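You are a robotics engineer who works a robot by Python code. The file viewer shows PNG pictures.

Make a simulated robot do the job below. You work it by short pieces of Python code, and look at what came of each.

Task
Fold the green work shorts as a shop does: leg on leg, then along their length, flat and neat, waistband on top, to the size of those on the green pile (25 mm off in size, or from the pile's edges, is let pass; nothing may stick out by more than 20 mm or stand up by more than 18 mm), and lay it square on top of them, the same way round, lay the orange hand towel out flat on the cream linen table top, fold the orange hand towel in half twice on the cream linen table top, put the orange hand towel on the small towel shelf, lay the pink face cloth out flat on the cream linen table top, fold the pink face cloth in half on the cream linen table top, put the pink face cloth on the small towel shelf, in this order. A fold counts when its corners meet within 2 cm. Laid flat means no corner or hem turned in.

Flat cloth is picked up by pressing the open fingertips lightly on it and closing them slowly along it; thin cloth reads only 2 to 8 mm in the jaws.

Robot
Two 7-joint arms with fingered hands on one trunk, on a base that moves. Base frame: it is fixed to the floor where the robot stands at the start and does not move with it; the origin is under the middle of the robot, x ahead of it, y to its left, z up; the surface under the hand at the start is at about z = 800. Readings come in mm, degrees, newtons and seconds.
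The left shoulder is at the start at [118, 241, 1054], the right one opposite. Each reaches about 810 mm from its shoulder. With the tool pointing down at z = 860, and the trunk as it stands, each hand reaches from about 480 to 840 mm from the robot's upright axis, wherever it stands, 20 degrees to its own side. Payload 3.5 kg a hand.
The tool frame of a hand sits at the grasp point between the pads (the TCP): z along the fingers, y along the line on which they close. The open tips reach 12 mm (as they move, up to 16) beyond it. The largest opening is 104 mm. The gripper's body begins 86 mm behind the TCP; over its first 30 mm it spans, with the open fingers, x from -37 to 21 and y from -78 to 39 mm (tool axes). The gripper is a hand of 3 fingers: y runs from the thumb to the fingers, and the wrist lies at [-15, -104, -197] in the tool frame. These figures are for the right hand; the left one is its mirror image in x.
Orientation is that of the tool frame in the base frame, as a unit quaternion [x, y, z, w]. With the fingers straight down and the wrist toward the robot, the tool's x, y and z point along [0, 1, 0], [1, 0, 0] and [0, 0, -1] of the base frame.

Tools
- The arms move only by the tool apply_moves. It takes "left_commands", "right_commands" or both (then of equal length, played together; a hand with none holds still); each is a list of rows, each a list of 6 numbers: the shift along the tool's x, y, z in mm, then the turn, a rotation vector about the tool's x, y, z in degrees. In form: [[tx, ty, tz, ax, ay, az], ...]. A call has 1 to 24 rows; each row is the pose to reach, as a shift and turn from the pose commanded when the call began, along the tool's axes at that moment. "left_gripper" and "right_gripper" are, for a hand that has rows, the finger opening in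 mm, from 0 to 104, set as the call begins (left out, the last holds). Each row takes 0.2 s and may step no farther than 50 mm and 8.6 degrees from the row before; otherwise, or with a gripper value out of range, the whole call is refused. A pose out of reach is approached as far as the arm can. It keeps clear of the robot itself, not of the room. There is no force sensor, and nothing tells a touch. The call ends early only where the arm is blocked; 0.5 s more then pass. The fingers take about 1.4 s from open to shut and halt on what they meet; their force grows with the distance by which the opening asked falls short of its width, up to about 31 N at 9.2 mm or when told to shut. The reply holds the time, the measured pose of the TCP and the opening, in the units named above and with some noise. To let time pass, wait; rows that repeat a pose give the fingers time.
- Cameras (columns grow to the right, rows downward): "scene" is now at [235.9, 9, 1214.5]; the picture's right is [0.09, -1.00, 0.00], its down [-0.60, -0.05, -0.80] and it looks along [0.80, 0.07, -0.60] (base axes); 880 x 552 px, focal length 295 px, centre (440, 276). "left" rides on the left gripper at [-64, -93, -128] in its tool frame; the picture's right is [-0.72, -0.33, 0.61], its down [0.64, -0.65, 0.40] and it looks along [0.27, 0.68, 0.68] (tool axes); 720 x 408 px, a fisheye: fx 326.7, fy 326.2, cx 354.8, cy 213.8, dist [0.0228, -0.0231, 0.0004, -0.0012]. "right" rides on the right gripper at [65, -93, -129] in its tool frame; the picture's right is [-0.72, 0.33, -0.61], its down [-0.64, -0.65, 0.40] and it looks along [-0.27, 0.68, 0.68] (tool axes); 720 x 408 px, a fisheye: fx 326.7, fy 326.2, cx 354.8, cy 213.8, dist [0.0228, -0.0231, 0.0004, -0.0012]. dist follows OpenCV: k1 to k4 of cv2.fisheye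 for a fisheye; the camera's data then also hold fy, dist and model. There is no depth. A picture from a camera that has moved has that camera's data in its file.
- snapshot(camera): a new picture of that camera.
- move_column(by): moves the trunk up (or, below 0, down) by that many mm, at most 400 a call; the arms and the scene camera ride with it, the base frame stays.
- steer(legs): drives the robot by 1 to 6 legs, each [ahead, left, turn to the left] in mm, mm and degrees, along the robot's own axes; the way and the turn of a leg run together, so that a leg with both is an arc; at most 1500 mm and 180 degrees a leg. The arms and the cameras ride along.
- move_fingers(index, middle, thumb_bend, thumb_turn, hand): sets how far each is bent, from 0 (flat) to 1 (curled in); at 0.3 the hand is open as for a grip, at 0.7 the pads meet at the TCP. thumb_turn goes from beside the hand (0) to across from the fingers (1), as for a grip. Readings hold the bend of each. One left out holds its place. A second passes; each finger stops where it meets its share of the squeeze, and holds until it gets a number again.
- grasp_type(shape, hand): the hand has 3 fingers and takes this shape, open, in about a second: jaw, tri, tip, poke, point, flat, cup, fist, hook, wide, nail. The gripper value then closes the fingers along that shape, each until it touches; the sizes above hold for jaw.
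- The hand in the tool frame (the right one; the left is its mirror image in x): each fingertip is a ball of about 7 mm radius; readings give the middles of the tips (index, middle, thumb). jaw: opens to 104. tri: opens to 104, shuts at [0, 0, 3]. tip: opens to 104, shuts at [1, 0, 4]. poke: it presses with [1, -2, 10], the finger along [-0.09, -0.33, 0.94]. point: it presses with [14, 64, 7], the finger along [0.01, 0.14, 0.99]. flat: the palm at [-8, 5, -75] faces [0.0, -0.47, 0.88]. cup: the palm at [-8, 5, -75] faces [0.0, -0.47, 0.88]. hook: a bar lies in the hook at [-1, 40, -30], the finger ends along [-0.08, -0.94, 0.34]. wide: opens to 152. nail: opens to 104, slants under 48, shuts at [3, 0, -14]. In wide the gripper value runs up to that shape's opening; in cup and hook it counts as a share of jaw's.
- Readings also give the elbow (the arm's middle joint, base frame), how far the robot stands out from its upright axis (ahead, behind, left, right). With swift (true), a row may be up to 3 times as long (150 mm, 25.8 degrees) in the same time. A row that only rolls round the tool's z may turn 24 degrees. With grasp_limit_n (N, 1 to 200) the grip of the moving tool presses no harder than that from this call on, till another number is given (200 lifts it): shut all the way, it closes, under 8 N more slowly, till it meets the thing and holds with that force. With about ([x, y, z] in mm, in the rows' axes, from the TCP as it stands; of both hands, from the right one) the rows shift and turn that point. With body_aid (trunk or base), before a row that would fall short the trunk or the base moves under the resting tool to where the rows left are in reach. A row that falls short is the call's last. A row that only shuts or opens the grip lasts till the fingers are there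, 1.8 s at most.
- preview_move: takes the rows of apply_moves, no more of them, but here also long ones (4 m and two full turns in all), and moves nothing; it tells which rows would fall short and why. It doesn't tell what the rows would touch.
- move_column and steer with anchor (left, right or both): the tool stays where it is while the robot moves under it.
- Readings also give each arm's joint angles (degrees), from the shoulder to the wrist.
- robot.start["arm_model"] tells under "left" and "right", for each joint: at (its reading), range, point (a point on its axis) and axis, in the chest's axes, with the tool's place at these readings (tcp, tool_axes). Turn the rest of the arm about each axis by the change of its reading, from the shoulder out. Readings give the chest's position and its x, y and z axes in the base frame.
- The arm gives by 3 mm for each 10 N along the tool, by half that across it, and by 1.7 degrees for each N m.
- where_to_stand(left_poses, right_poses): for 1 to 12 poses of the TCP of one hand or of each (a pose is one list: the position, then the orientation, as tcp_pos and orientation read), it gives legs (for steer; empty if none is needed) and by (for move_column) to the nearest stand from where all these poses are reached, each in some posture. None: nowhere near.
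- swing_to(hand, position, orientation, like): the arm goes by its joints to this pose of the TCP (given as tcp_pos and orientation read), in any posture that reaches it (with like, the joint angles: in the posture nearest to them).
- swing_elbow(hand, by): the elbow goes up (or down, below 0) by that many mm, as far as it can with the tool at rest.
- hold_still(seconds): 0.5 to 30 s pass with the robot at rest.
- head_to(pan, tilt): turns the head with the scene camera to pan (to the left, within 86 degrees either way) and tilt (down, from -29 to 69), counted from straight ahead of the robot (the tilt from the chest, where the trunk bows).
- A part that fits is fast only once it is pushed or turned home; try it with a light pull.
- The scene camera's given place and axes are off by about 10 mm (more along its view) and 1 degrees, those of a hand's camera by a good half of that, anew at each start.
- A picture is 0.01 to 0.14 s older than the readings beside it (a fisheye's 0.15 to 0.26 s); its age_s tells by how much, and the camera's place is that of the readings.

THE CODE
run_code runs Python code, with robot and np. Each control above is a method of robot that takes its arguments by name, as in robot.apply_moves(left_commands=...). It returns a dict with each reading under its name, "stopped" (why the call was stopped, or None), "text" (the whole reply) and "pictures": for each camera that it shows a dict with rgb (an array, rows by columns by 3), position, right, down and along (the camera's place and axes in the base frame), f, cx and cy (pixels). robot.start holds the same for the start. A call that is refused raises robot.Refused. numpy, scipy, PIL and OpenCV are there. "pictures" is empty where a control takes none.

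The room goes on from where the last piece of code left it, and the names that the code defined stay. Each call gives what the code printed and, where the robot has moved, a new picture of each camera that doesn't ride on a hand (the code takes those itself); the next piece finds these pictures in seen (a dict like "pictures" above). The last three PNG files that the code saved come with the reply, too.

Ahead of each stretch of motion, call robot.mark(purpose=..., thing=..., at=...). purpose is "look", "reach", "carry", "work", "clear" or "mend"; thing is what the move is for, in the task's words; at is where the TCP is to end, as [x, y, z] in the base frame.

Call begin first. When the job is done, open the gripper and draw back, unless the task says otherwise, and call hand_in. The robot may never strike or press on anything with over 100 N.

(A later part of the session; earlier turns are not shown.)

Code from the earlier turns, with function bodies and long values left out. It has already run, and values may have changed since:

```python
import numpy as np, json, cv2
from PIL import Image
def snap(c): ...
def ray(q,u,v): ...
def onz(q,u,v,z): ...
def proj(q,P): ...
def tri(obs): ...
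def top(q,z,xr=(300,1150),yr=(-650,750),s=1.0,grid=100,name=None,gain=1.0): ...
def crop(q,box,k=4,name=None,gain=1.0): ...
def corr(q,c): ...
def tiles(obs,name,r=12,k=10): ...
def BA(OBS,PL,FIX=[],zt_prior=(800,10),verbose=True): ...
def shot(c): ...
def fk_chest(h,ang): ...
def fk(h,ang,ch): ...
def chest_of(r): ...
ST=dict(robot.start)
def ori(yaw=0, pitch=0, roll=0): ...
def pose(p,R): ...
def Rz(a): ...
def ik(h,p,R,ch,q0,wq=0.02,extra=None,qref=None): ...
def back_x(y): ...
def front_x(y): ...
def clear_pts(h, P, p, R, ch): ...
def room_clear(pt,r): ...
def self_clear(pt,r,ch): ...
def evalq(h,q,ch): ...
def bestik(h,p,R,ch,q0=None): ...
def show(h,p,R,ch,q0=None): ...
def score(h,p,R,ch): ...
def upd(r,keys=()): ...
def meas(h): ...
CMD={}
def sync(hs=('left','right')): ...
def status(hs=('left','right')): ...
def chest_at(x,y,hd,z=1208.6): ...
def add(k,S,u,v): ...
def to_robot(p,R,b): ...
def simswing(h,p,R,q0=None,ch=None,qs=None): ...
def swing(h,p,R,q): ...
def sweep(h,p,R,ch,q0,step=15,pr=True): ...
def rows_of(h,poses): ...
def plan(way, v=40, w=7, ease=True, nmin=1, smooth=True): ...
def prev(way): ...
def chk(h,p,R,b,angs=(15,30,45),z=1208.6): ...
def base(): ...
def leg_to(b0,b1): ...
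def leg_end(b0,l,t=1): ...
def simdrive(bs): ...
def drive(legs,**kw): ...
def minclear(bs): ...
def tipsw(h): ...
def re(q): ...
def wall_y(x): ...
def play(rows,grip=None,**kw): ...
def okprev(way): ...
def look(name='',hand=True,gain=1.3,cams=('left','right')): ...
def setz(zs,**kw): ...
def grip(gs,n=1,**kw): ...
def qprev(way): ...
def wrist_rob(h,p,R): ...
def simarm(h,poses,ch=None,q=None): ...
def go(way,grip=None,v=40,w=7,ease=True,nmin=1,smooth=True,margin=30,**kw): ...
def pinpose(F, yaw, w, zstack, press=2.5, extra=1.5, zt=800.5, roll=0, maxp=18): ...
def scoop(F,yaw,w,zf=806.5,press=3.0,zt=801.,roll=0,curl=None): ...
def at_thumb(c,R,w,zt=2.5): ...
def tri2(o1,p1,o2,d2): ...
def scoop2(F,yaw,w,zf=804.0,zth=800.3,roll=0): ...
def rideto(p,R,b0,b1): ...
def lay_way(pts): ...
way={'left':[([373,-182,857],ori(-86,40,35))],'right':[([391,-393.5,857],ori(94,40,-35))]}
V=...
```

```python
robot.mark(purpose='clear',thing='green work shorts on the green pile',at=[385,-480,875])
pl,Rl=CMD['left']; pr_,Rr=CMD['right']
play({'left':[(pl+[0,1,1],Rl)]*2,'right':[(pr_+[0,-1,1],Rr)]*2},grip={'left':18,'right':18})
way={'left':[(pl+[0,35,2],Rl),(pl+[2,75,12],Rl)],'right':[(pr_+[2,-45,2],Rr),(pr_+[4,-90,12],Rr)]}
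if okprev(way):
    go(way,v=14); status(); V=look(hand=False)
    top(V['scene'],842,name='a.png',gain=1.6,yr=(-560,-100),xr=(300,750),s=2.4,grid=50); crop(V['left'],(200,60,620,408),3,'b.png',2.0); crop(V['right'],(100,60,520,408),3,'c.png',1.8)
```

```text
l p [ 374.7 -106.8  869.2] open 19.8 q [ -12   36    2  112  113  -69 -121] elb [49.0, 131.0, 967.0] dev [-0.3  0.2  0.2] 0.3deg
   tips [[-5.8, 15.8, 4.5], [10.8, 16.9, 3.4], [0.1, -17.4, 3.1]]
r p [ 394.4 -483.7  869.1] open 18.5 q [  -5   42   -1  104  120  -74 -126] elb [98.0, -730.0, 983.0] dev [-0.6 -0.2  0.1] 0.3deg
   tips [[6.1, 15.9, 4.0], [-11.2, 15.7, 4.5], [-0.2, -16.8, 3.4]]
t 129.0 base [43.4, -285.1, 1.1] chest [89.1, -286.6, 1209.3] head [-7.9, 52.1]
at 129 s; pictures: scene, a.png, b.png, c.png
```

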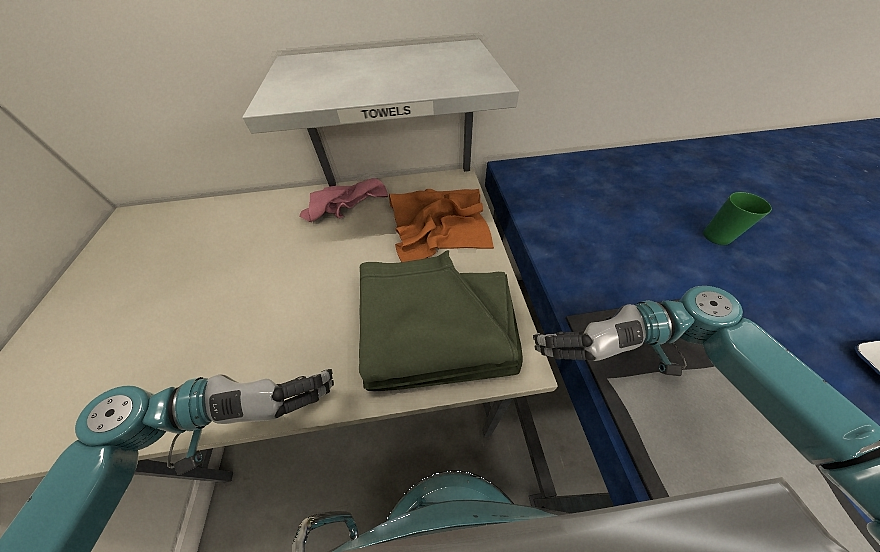

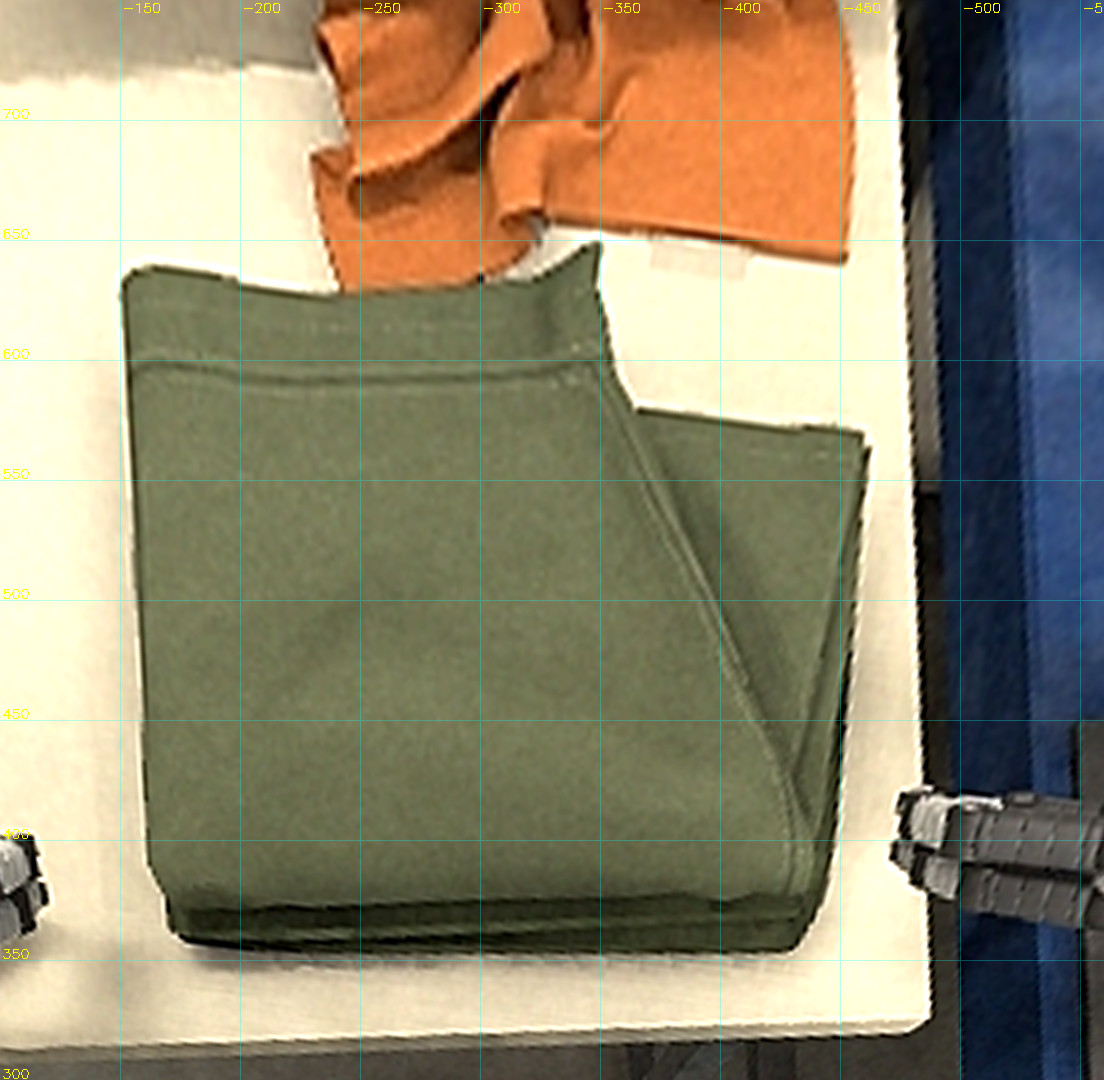

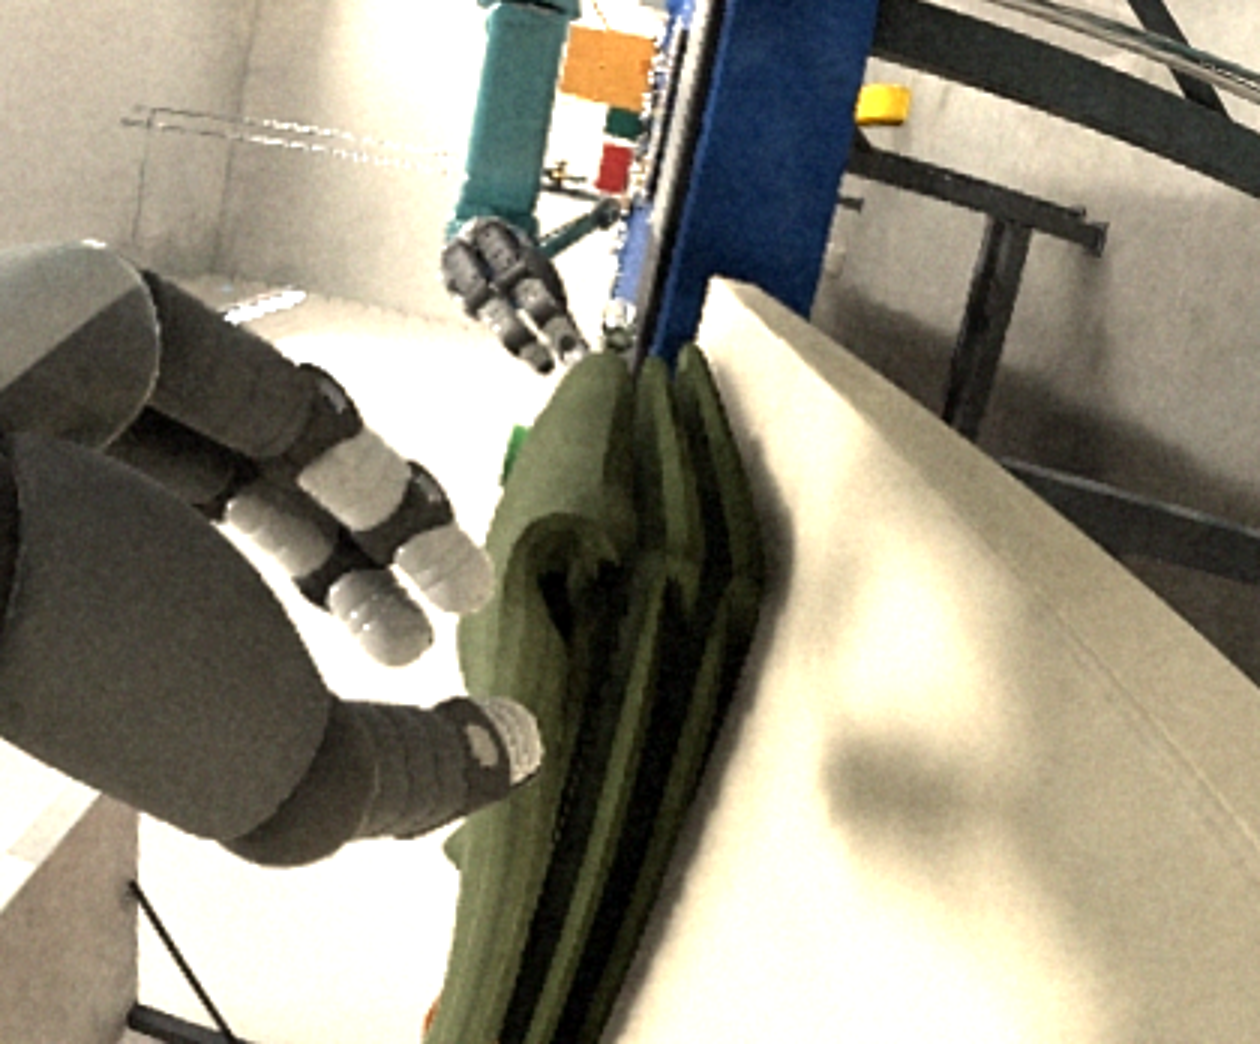

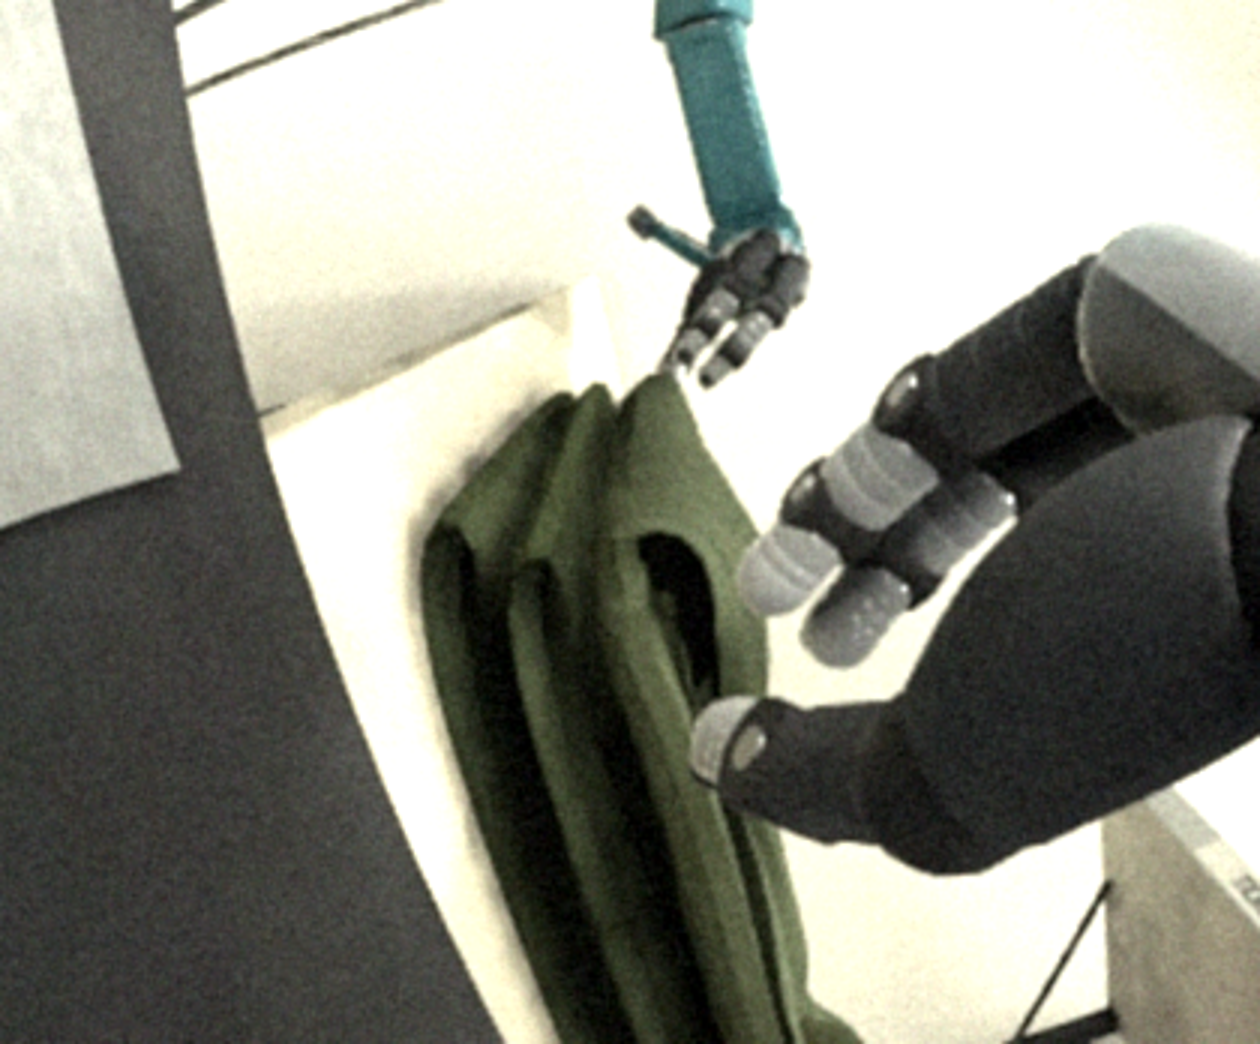

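```python
def elev(q,p0,p1,zr=(790,900),s=4,name=None,gain=1.5,lab='x'):
    p0=np.array(p0,float);p1=np.array(p1,float); L=np.linalg.norm(p1-p0); t=np.arange(0,L,1/s); zs=np.arange(zr[1],zr[0],-1/s)
    T,Z=np.meshgrid(t,zs); d=(p1-p0)/L; P=np.stack([p0[0]+d[0]*T,p0[1]+d[1]*T,Z],-1); u,v=proj(q,P)
    im=cv2.remap(np.ascontiguousarray(q['rgb']),(u-.5).astype(np.float32),(v-.5).astype(np.float32),cv2.INTER_CUBIC)
    im=np.clip(im*gain,0,255).astype(np.uint8); ov=im.copy()
    for z in range(int(np.ceil(zr[0]/10)*10),zr[1],10):
        r=int((zr[1]-z)*s); cv2.line(ov,(0,r),(im.shape[1],r),(0,255,255),1); cv2.putText(im,str(z),(2,r),0,0.45,(255,0,0),1); cv2.putText(ov,str(z),(2,r),0,0.45,(255,0,0),1)
    for k in range(0,int(L),50):
        c=int(k*s); cv2.line(ov,(c,0),(c,im.shape[0]),(0,255,255),1); txt=str((p0+d*k).round().astype(int).tolist()); cv2.putText(im,txt,(c+2,12),0,0.45,(255,0,0),1);cv2.putText(ov,txt,(c+2,12),0,0.45,(255,0,0),1)
    im=cv2.addWeighted(im,.72,ov,.28,0)
    if name: Image.fromarray(im).save(name)
    return im
print(V['left']['position'],V['right']['position'])
a=elev(V['left'],(340,-172),(680,-156),gain=2.2); b=elev(V['right'],(340,-438),(680,-438),gain=1.7); c=elev(V['right'],(340,-345),(680,-345),gain=1.7)
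w=min(a.shape[1],b.shape[1]); Image.fromarray(np.vstack([a[:,:w],b[:,:w],c[:,:w]])).save('a.png')
crop(V['right'],(200,250,480,408),5,'b.png',1.6); crop(V['left'],(250,230,480,408),5,'c.png',2.0)
```

```text
[289.75158985  40.2398942  858.26819812] [ 330.34062601 -637.38759718  861.06270836]
at 129 s; pictures: a.png, b.png, c.png
```

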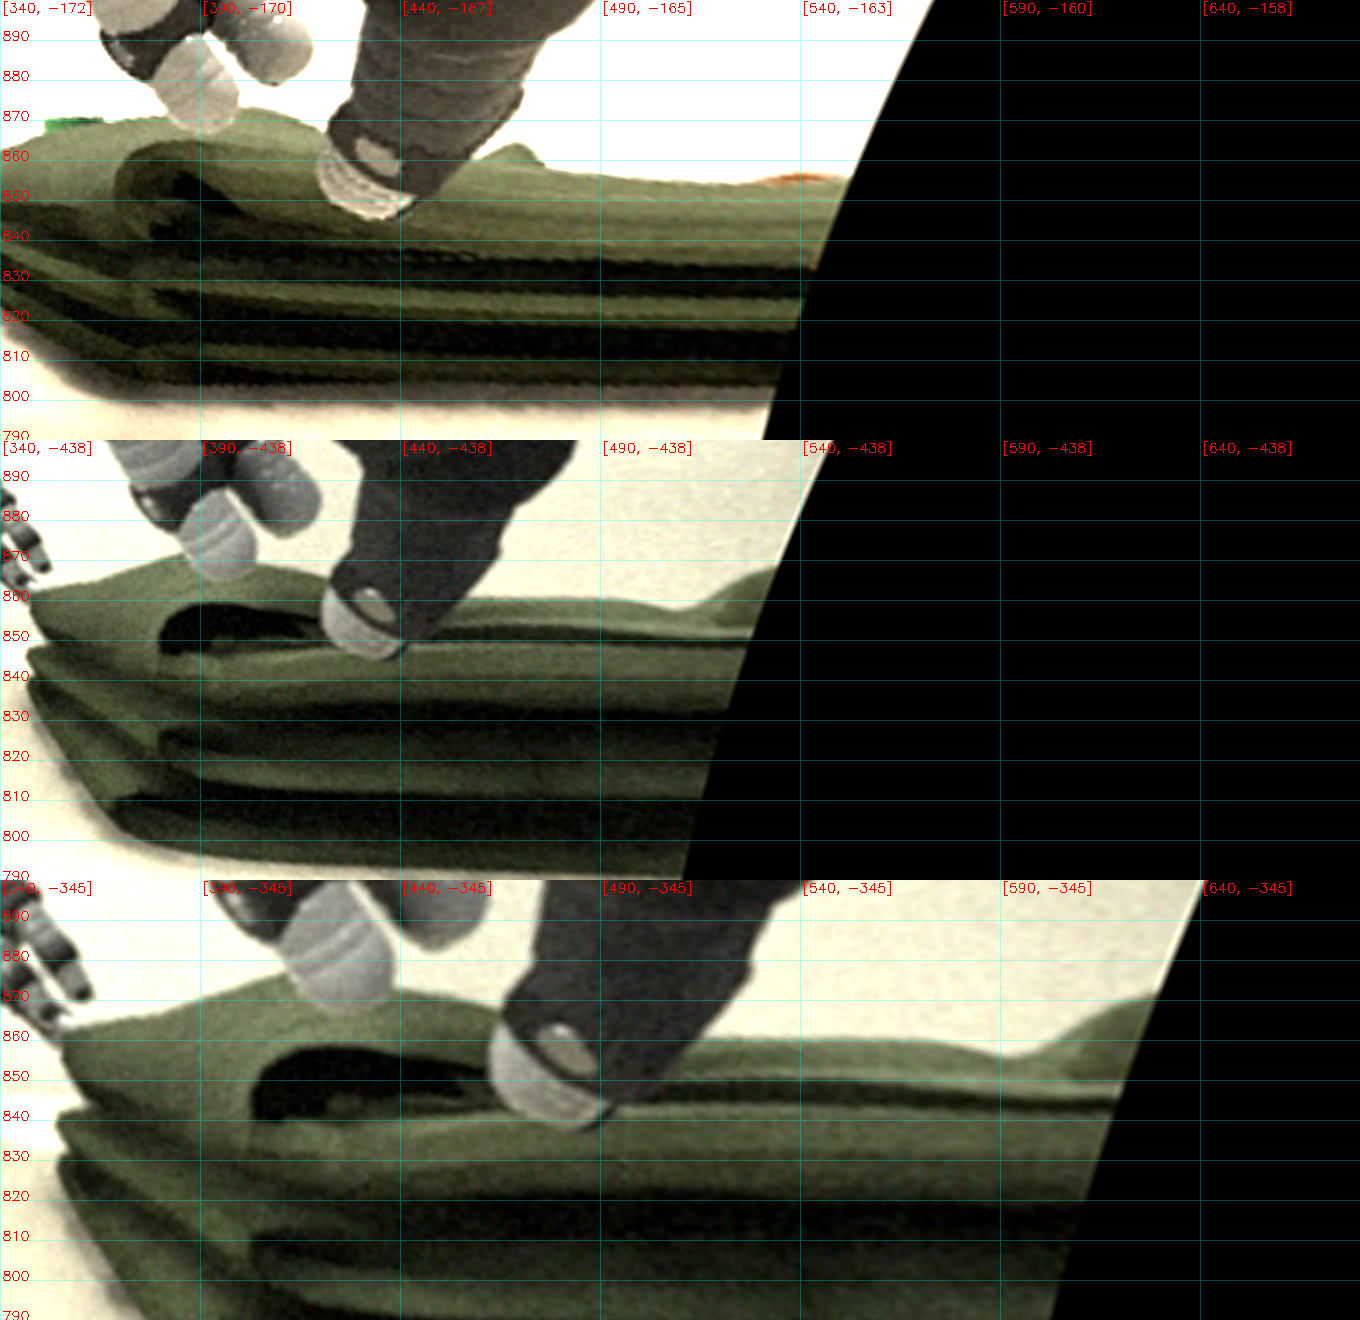

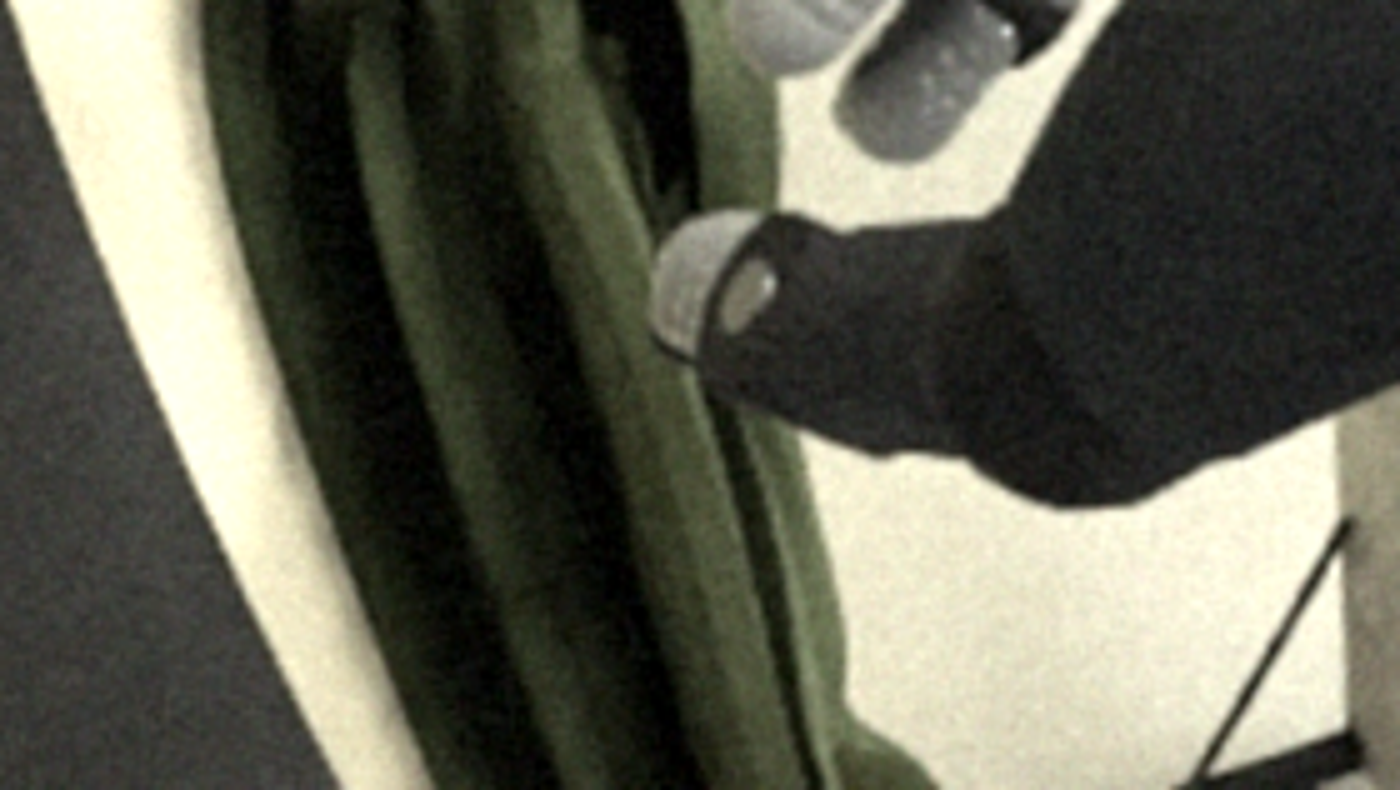

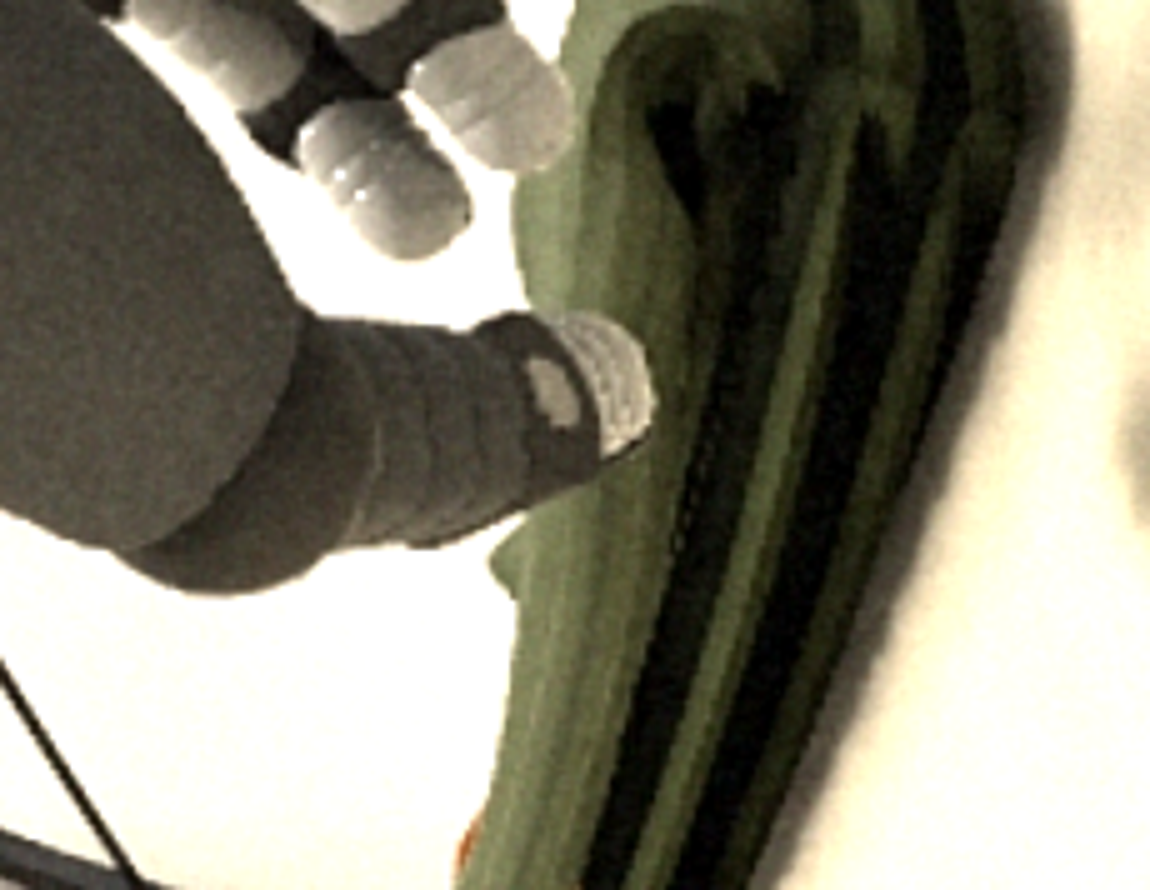

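```python
VS0=V; POSE_SIDE=dict(CMD)
robot.mark(purpose='work',thing='green work shorts, press the fold flat',at=[385,-160,800])
upd(robot.grasp_type(shape='flat',hand='left')); upd(robot.grasp_type(shape='flat',hand='right')); status()
V=look(hand=False); crop(V['scene'],(150,260,720,480),3,'a.png',1.5)
```

```text
l p [ 374.6 -106.9  869.2] open 96.0 q [ -12   36    2  112  113  -69 -121] elb [49.0, 131.0, 967.0] dev [-0.4  0.1  0.2] 0.3deg
   tips [[-12.0, 95.7, -25.3], [10.9, 106.1, -18.8], [-40.1, 56.6, -47.1]]
r p [ 394.4 -483.5  869.1] open 0.0 q [  -5   42   -1  104  120  -74 -126] elb [98.0, -730.0, 983.0] dev [-0.6  0.   0.1] 0.3deg
   tips [[11.0, 95.4, -22.1], [-11.2, 99.0, -11.5], [45.1, 53.7, -45.4]]
t 130.8 base [43.4, -285.1, 1.1] chest [89.1, -286.6, 1209.3] head [-7.9, 52.1]
at 131 s; pictures: scene, a.png
```

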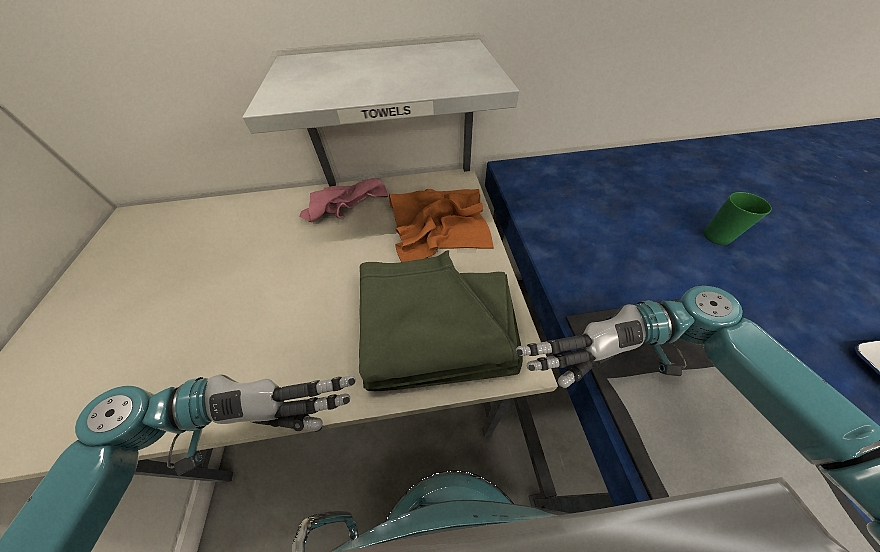

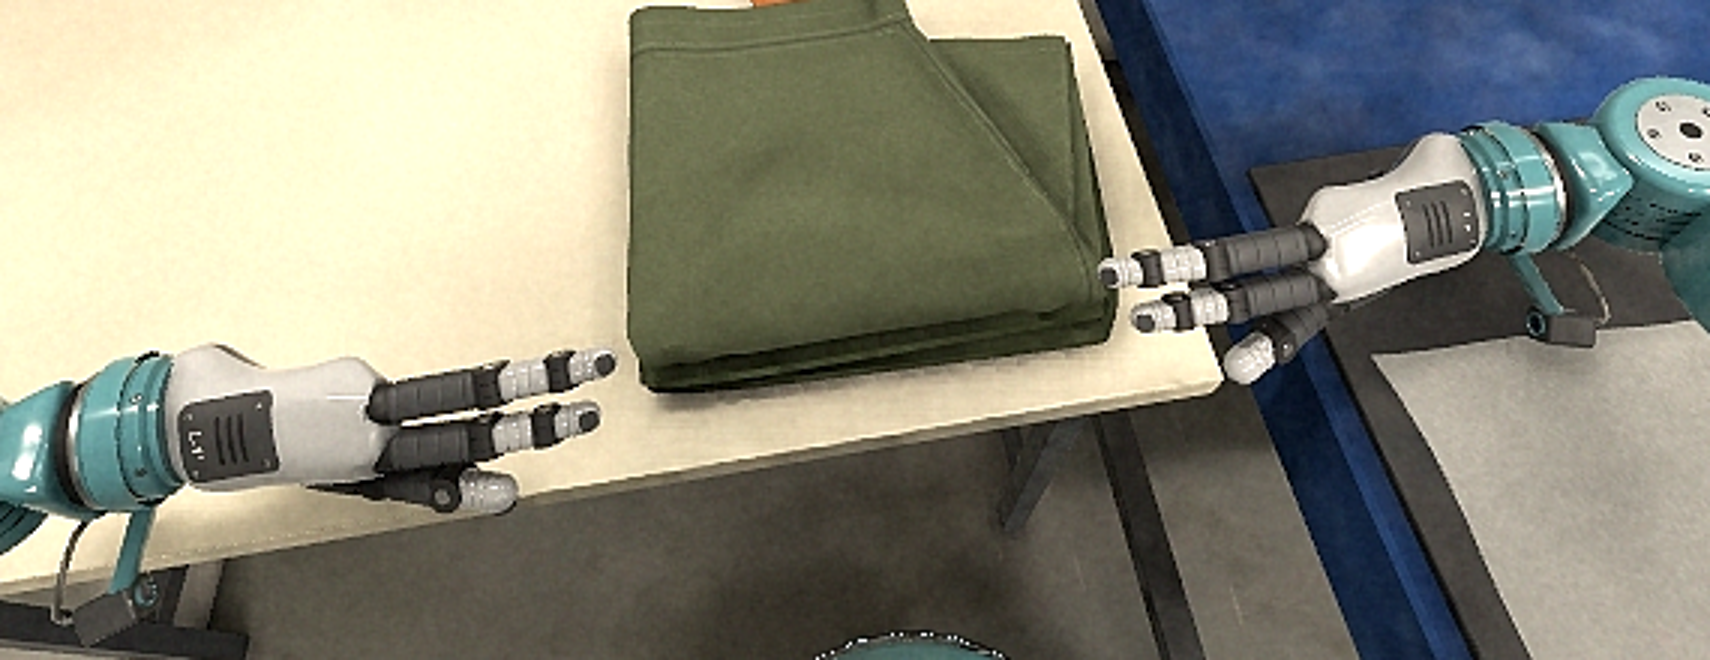

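```python
import inspect
status()
V=look()
print(V.keys())
from PIL import Image
Image.fromarray(V['scene']['rgb']).save('scene.png')
```

```text
l p [ 374.6 -106.9  869.2] open 96.0 q [ -12   36    2  112  113  -69 -121] elb [49.0, 131.0, 967.0] dev [-0.4  0.1  0.2] 0.3deg
   tips [[-12.0, 95.7, -25.3], [10.9, 106.1, -18.8], [-40.1, 56.6, -47.1]]
r p [ 394.4 -483.5  869.1] open 0.0 q [  -5   42   -1  104  120  -74 -126] elb [98.0, -730.0, 983.0] dev [-0.6  0.   0.1] 0.3deg
   tips [[11.0, 95.4, -22.1], [-11.2, 99.0, -11.5], [45.1, 53.7, -45.4]]
t 130.8 base [43.4, -285.1, 1.1] chest [89.1, -286.6, 1209.3] head [-7.9, 52.1]
dict_keys(['scene', 'left', 'right'])
at 131 s; pictures: hands.png, scene.png
```

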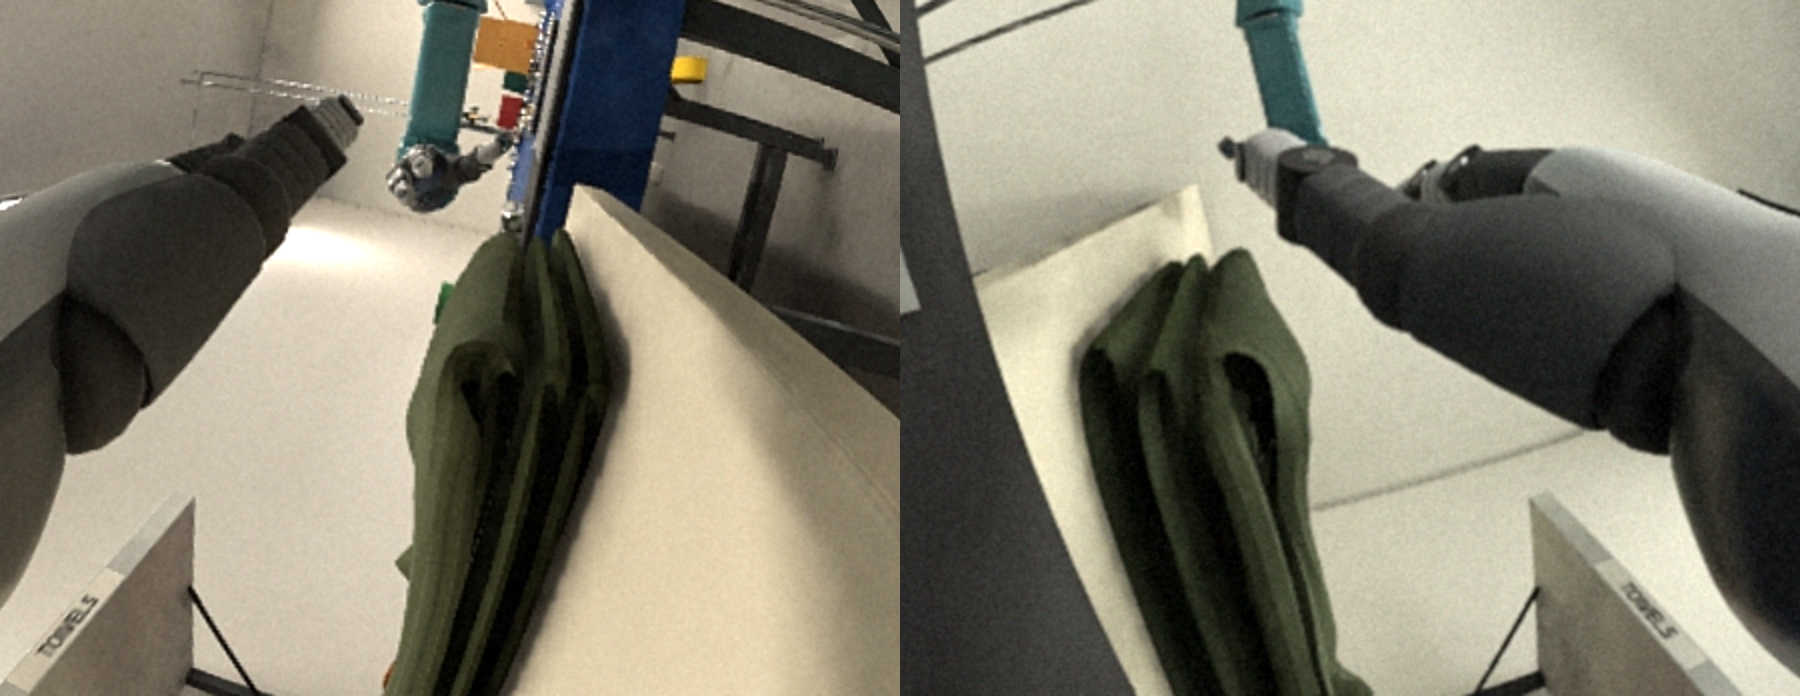

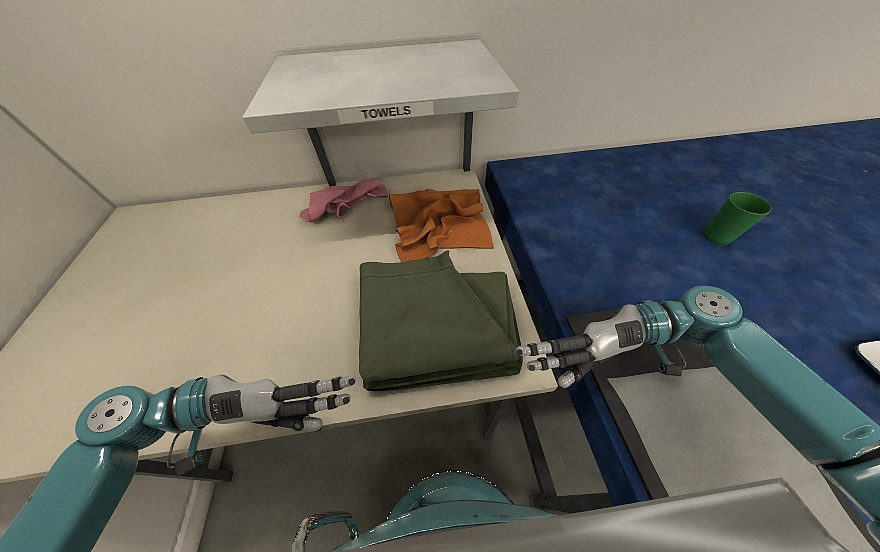

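```python
elev(V['left'],(340,-165),(680,-156),name='e1.png')
elev(V['right'],(340,-438),(680,-438),name='e2.png')
top(V['scene'],850,xr=(300,720),yr=(-520,-100),s=2.4,grid=50,name='t.png',gain=1.6)
print(tipsw('left'),tipsw('right'))
print(V['left']['position'],V['right']['position'])
```

```text
[[ 322.32900718 -167.33128097  928.85218848]
 [ 340.8938679  -178.26358801  943.36599601]
 [ 301.28106425 -124.69205235  905.77535418]] [[ 336.54386305 -428.20108408  926.59145428]
 [ 357.34794219 -417.16540359  934.56416067]
 [ 317.02360319 -476.65600068  899.83943543]]
[289.65048168  40.13878602 858.26851628] [ 330.24033061 -637.18780302  861.06186329]
at 131 s; pictures: e1.png, e2.png, t.png
```

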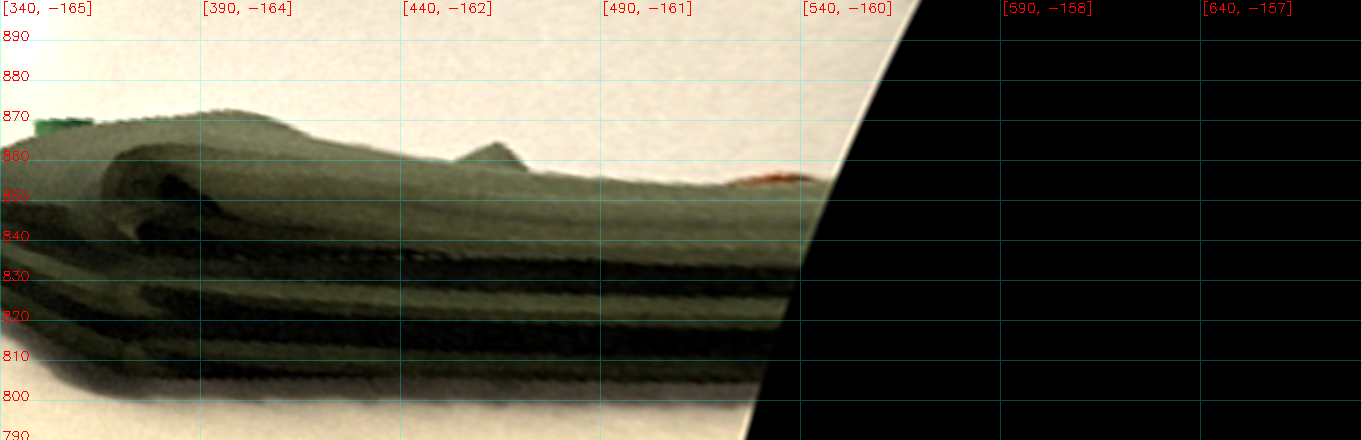

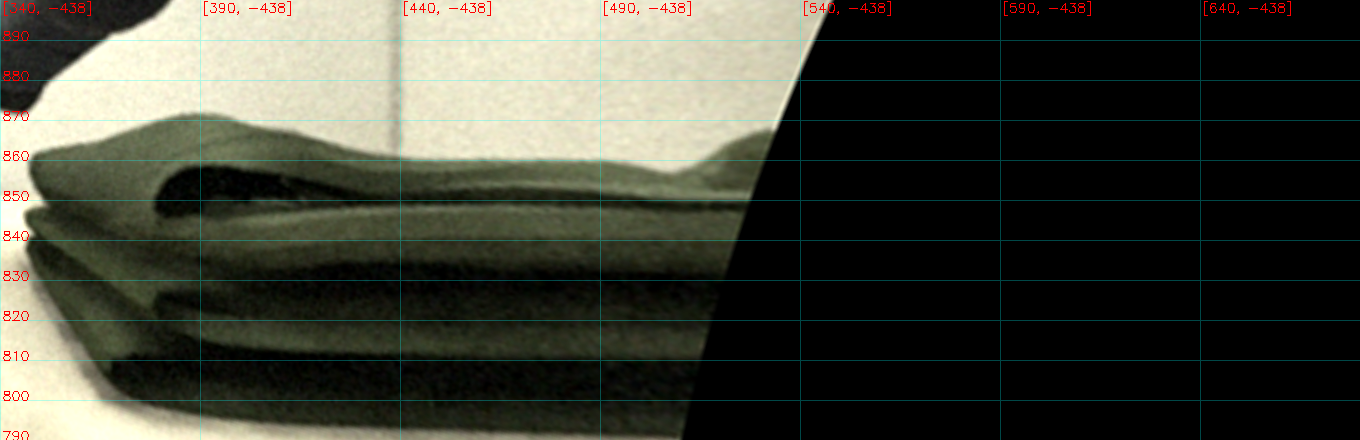

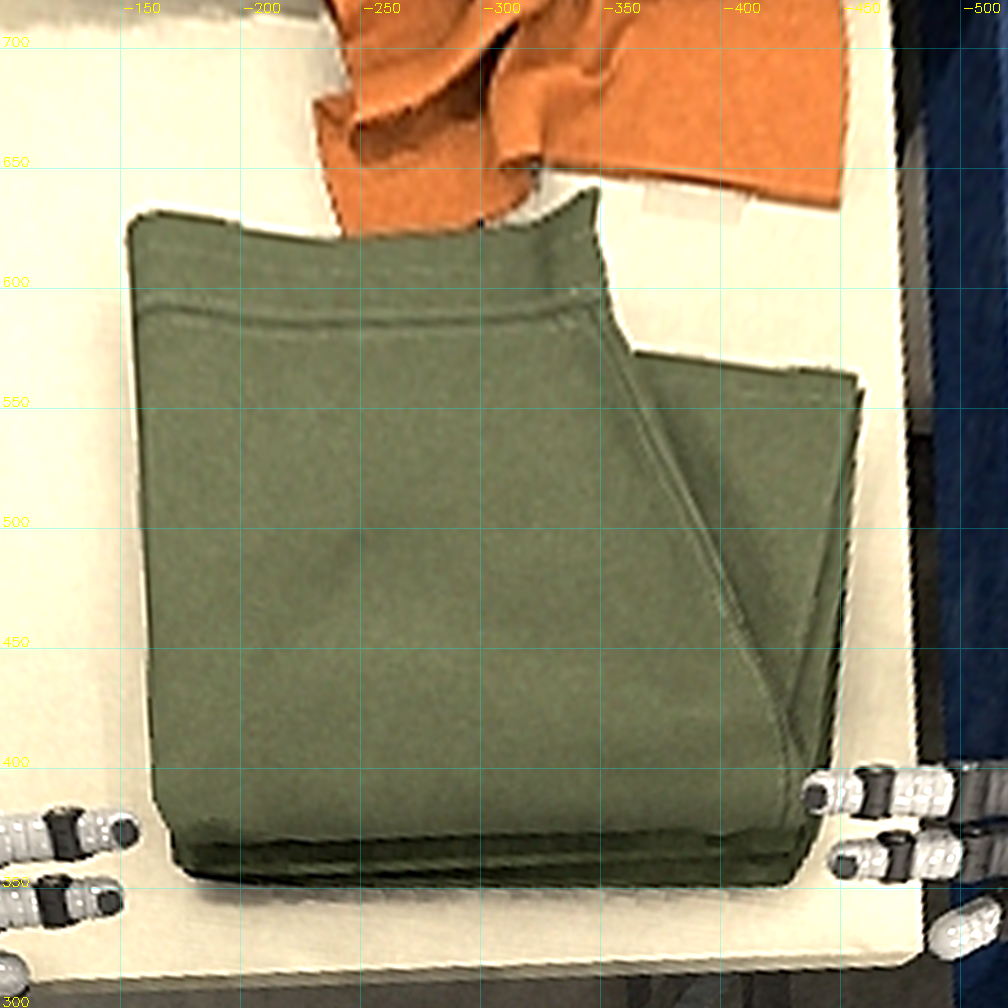

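```python
RL=ori(-88,29,0); RR=ori(92,31,0)
def lowpts(h,p,R):
    t=np.array(ST[h]['tips']) if 'tips' in ST.get(h,{}) else None
    return t
print({k:(type(v)) for k,v in ST.items()})
way={'left':[((385,-170,850),ori(-87,33,12)),((388,-200,822),RL),((388,-200,797),RL)],
     'right':[((394,-430,852),ori(93,34,-12)),((395,-400,825),RR),((395,-400,800),RR)]}
print(okprev(way))
```

```text
{'stopped': <class 'NoneType'>, 'text': <class 'str'>, 'time_s': <class 'float'>, 'left_tcp_pos': <class 'list'>, 'left_orientation': <class 'list'>, 'left_opening': <class 'float'>, 'left_shape': <class 'str'>, 'left_bend': <class 'list'>, 'left_fingertips': <class 'list'>, 'left_joint angles': <class 'list'>, 'left_elbow': <class 'list'>, 'right_tcp_pos': <class 'list'>, 'right_orientation': <class 'list'>, 'right_opening': <class 'float'>, 'right_shape': <class 'str'>, 'right_bend': <class 'list'>, 'right_fingertips': <class 'list'>, 'right_joint angles': <class 'list'>, 'right_elbow': <class 'list'>, 'trunk travel left (down, up)': <class 'list'>, 'robot x, y, heading': <class 'list'>, 'stands out': <class 'list'>, 'chest position': <class 'list'>, 'chest axes': <class 'list'>, 'head pan, tilt': <class 'list'>, 'pictures': <class 'dict'>, 'arm_model': <class 'dict'>, 'the left hand was carried 21.0 mm aside': <class 'str'>, "left joints allow a turn about the tool's z of": <class 'list'>, "right joints allow a turn about the tool's z of": <class 'list'>, 'stopped in row 9 (left hand)': <class 'str'>}
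True
at 131 s; pictures: scene
```

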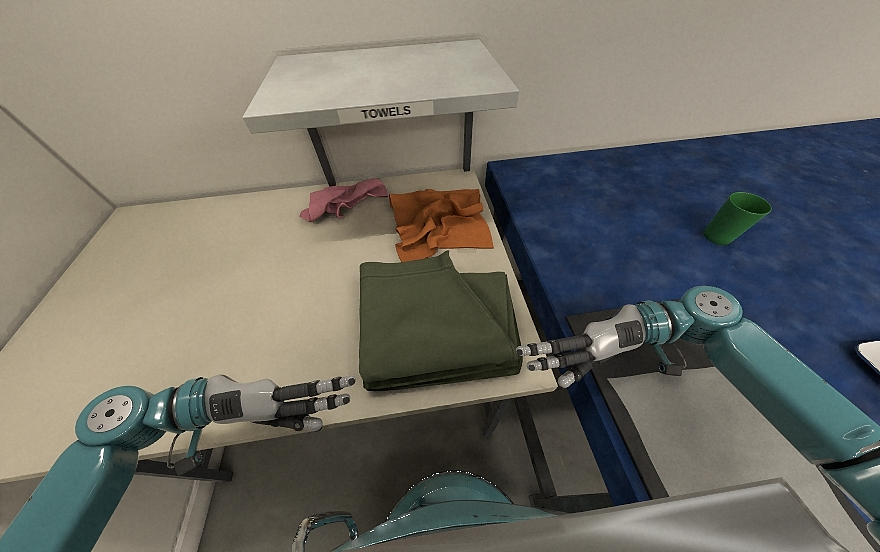

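```python
robot.mark(purpose='work',thing='green work shorts: press the fold flat',at=[388,-200,797])
r=go(way,v=30,w=6)
status()
print(tipsw('left'),tipsw('right'))
V=look()
elev(V['left'],(340,-165),(680,-156),name='e1.png')
elev(V['right'],(340,-438),(680,-438),name='e2.png')
```

```text
l p [ 387.4 -200.1  797.3] open 96.0 q [ 10  31 -25 101  92 -65 -78] elb [141.0, 98.0, 943.0] dev [-0.6 -0.1  0.3] 0.3deg
   tips [[-11.0, 95.8, -25.1], [10.9, 106.1, -18.8], [-40.1, 56.6, -47.1]]
r p [ 394.6 -400.1  799.9] open 96.0 q [ 11  37 -25  98 103 -66 -85] elb [161.0, -697.0, 961.0] dev [-0.4 -0.1 -0.1] 0.1deg
   tips [[11.3, 95.6, -24.9], [-11.1, 105.2, -19.6], [39.6, 55.8, -46.8]]
t 133.1 base [43.4, -285.1, 1.1] chest [89.1, -286.5, 1209.3] head [-7.9, 52.1]
[[ 378.60837256 -271.80709185  865.92543454]
 [ 400.8722993  -283.18615585  865.45165338]
 [ 348.1274319  -227.78034282  866.01276458]] [[ 380.96805288 -331.34385322  870.42533089]
 [ 402.9943955  -319.65283322  870.83798335]
 [ 354.18089557 -377.64753596  868.70568912]]
at 133 s; pictures: scene, hands.png, e1.png, e2.png
```

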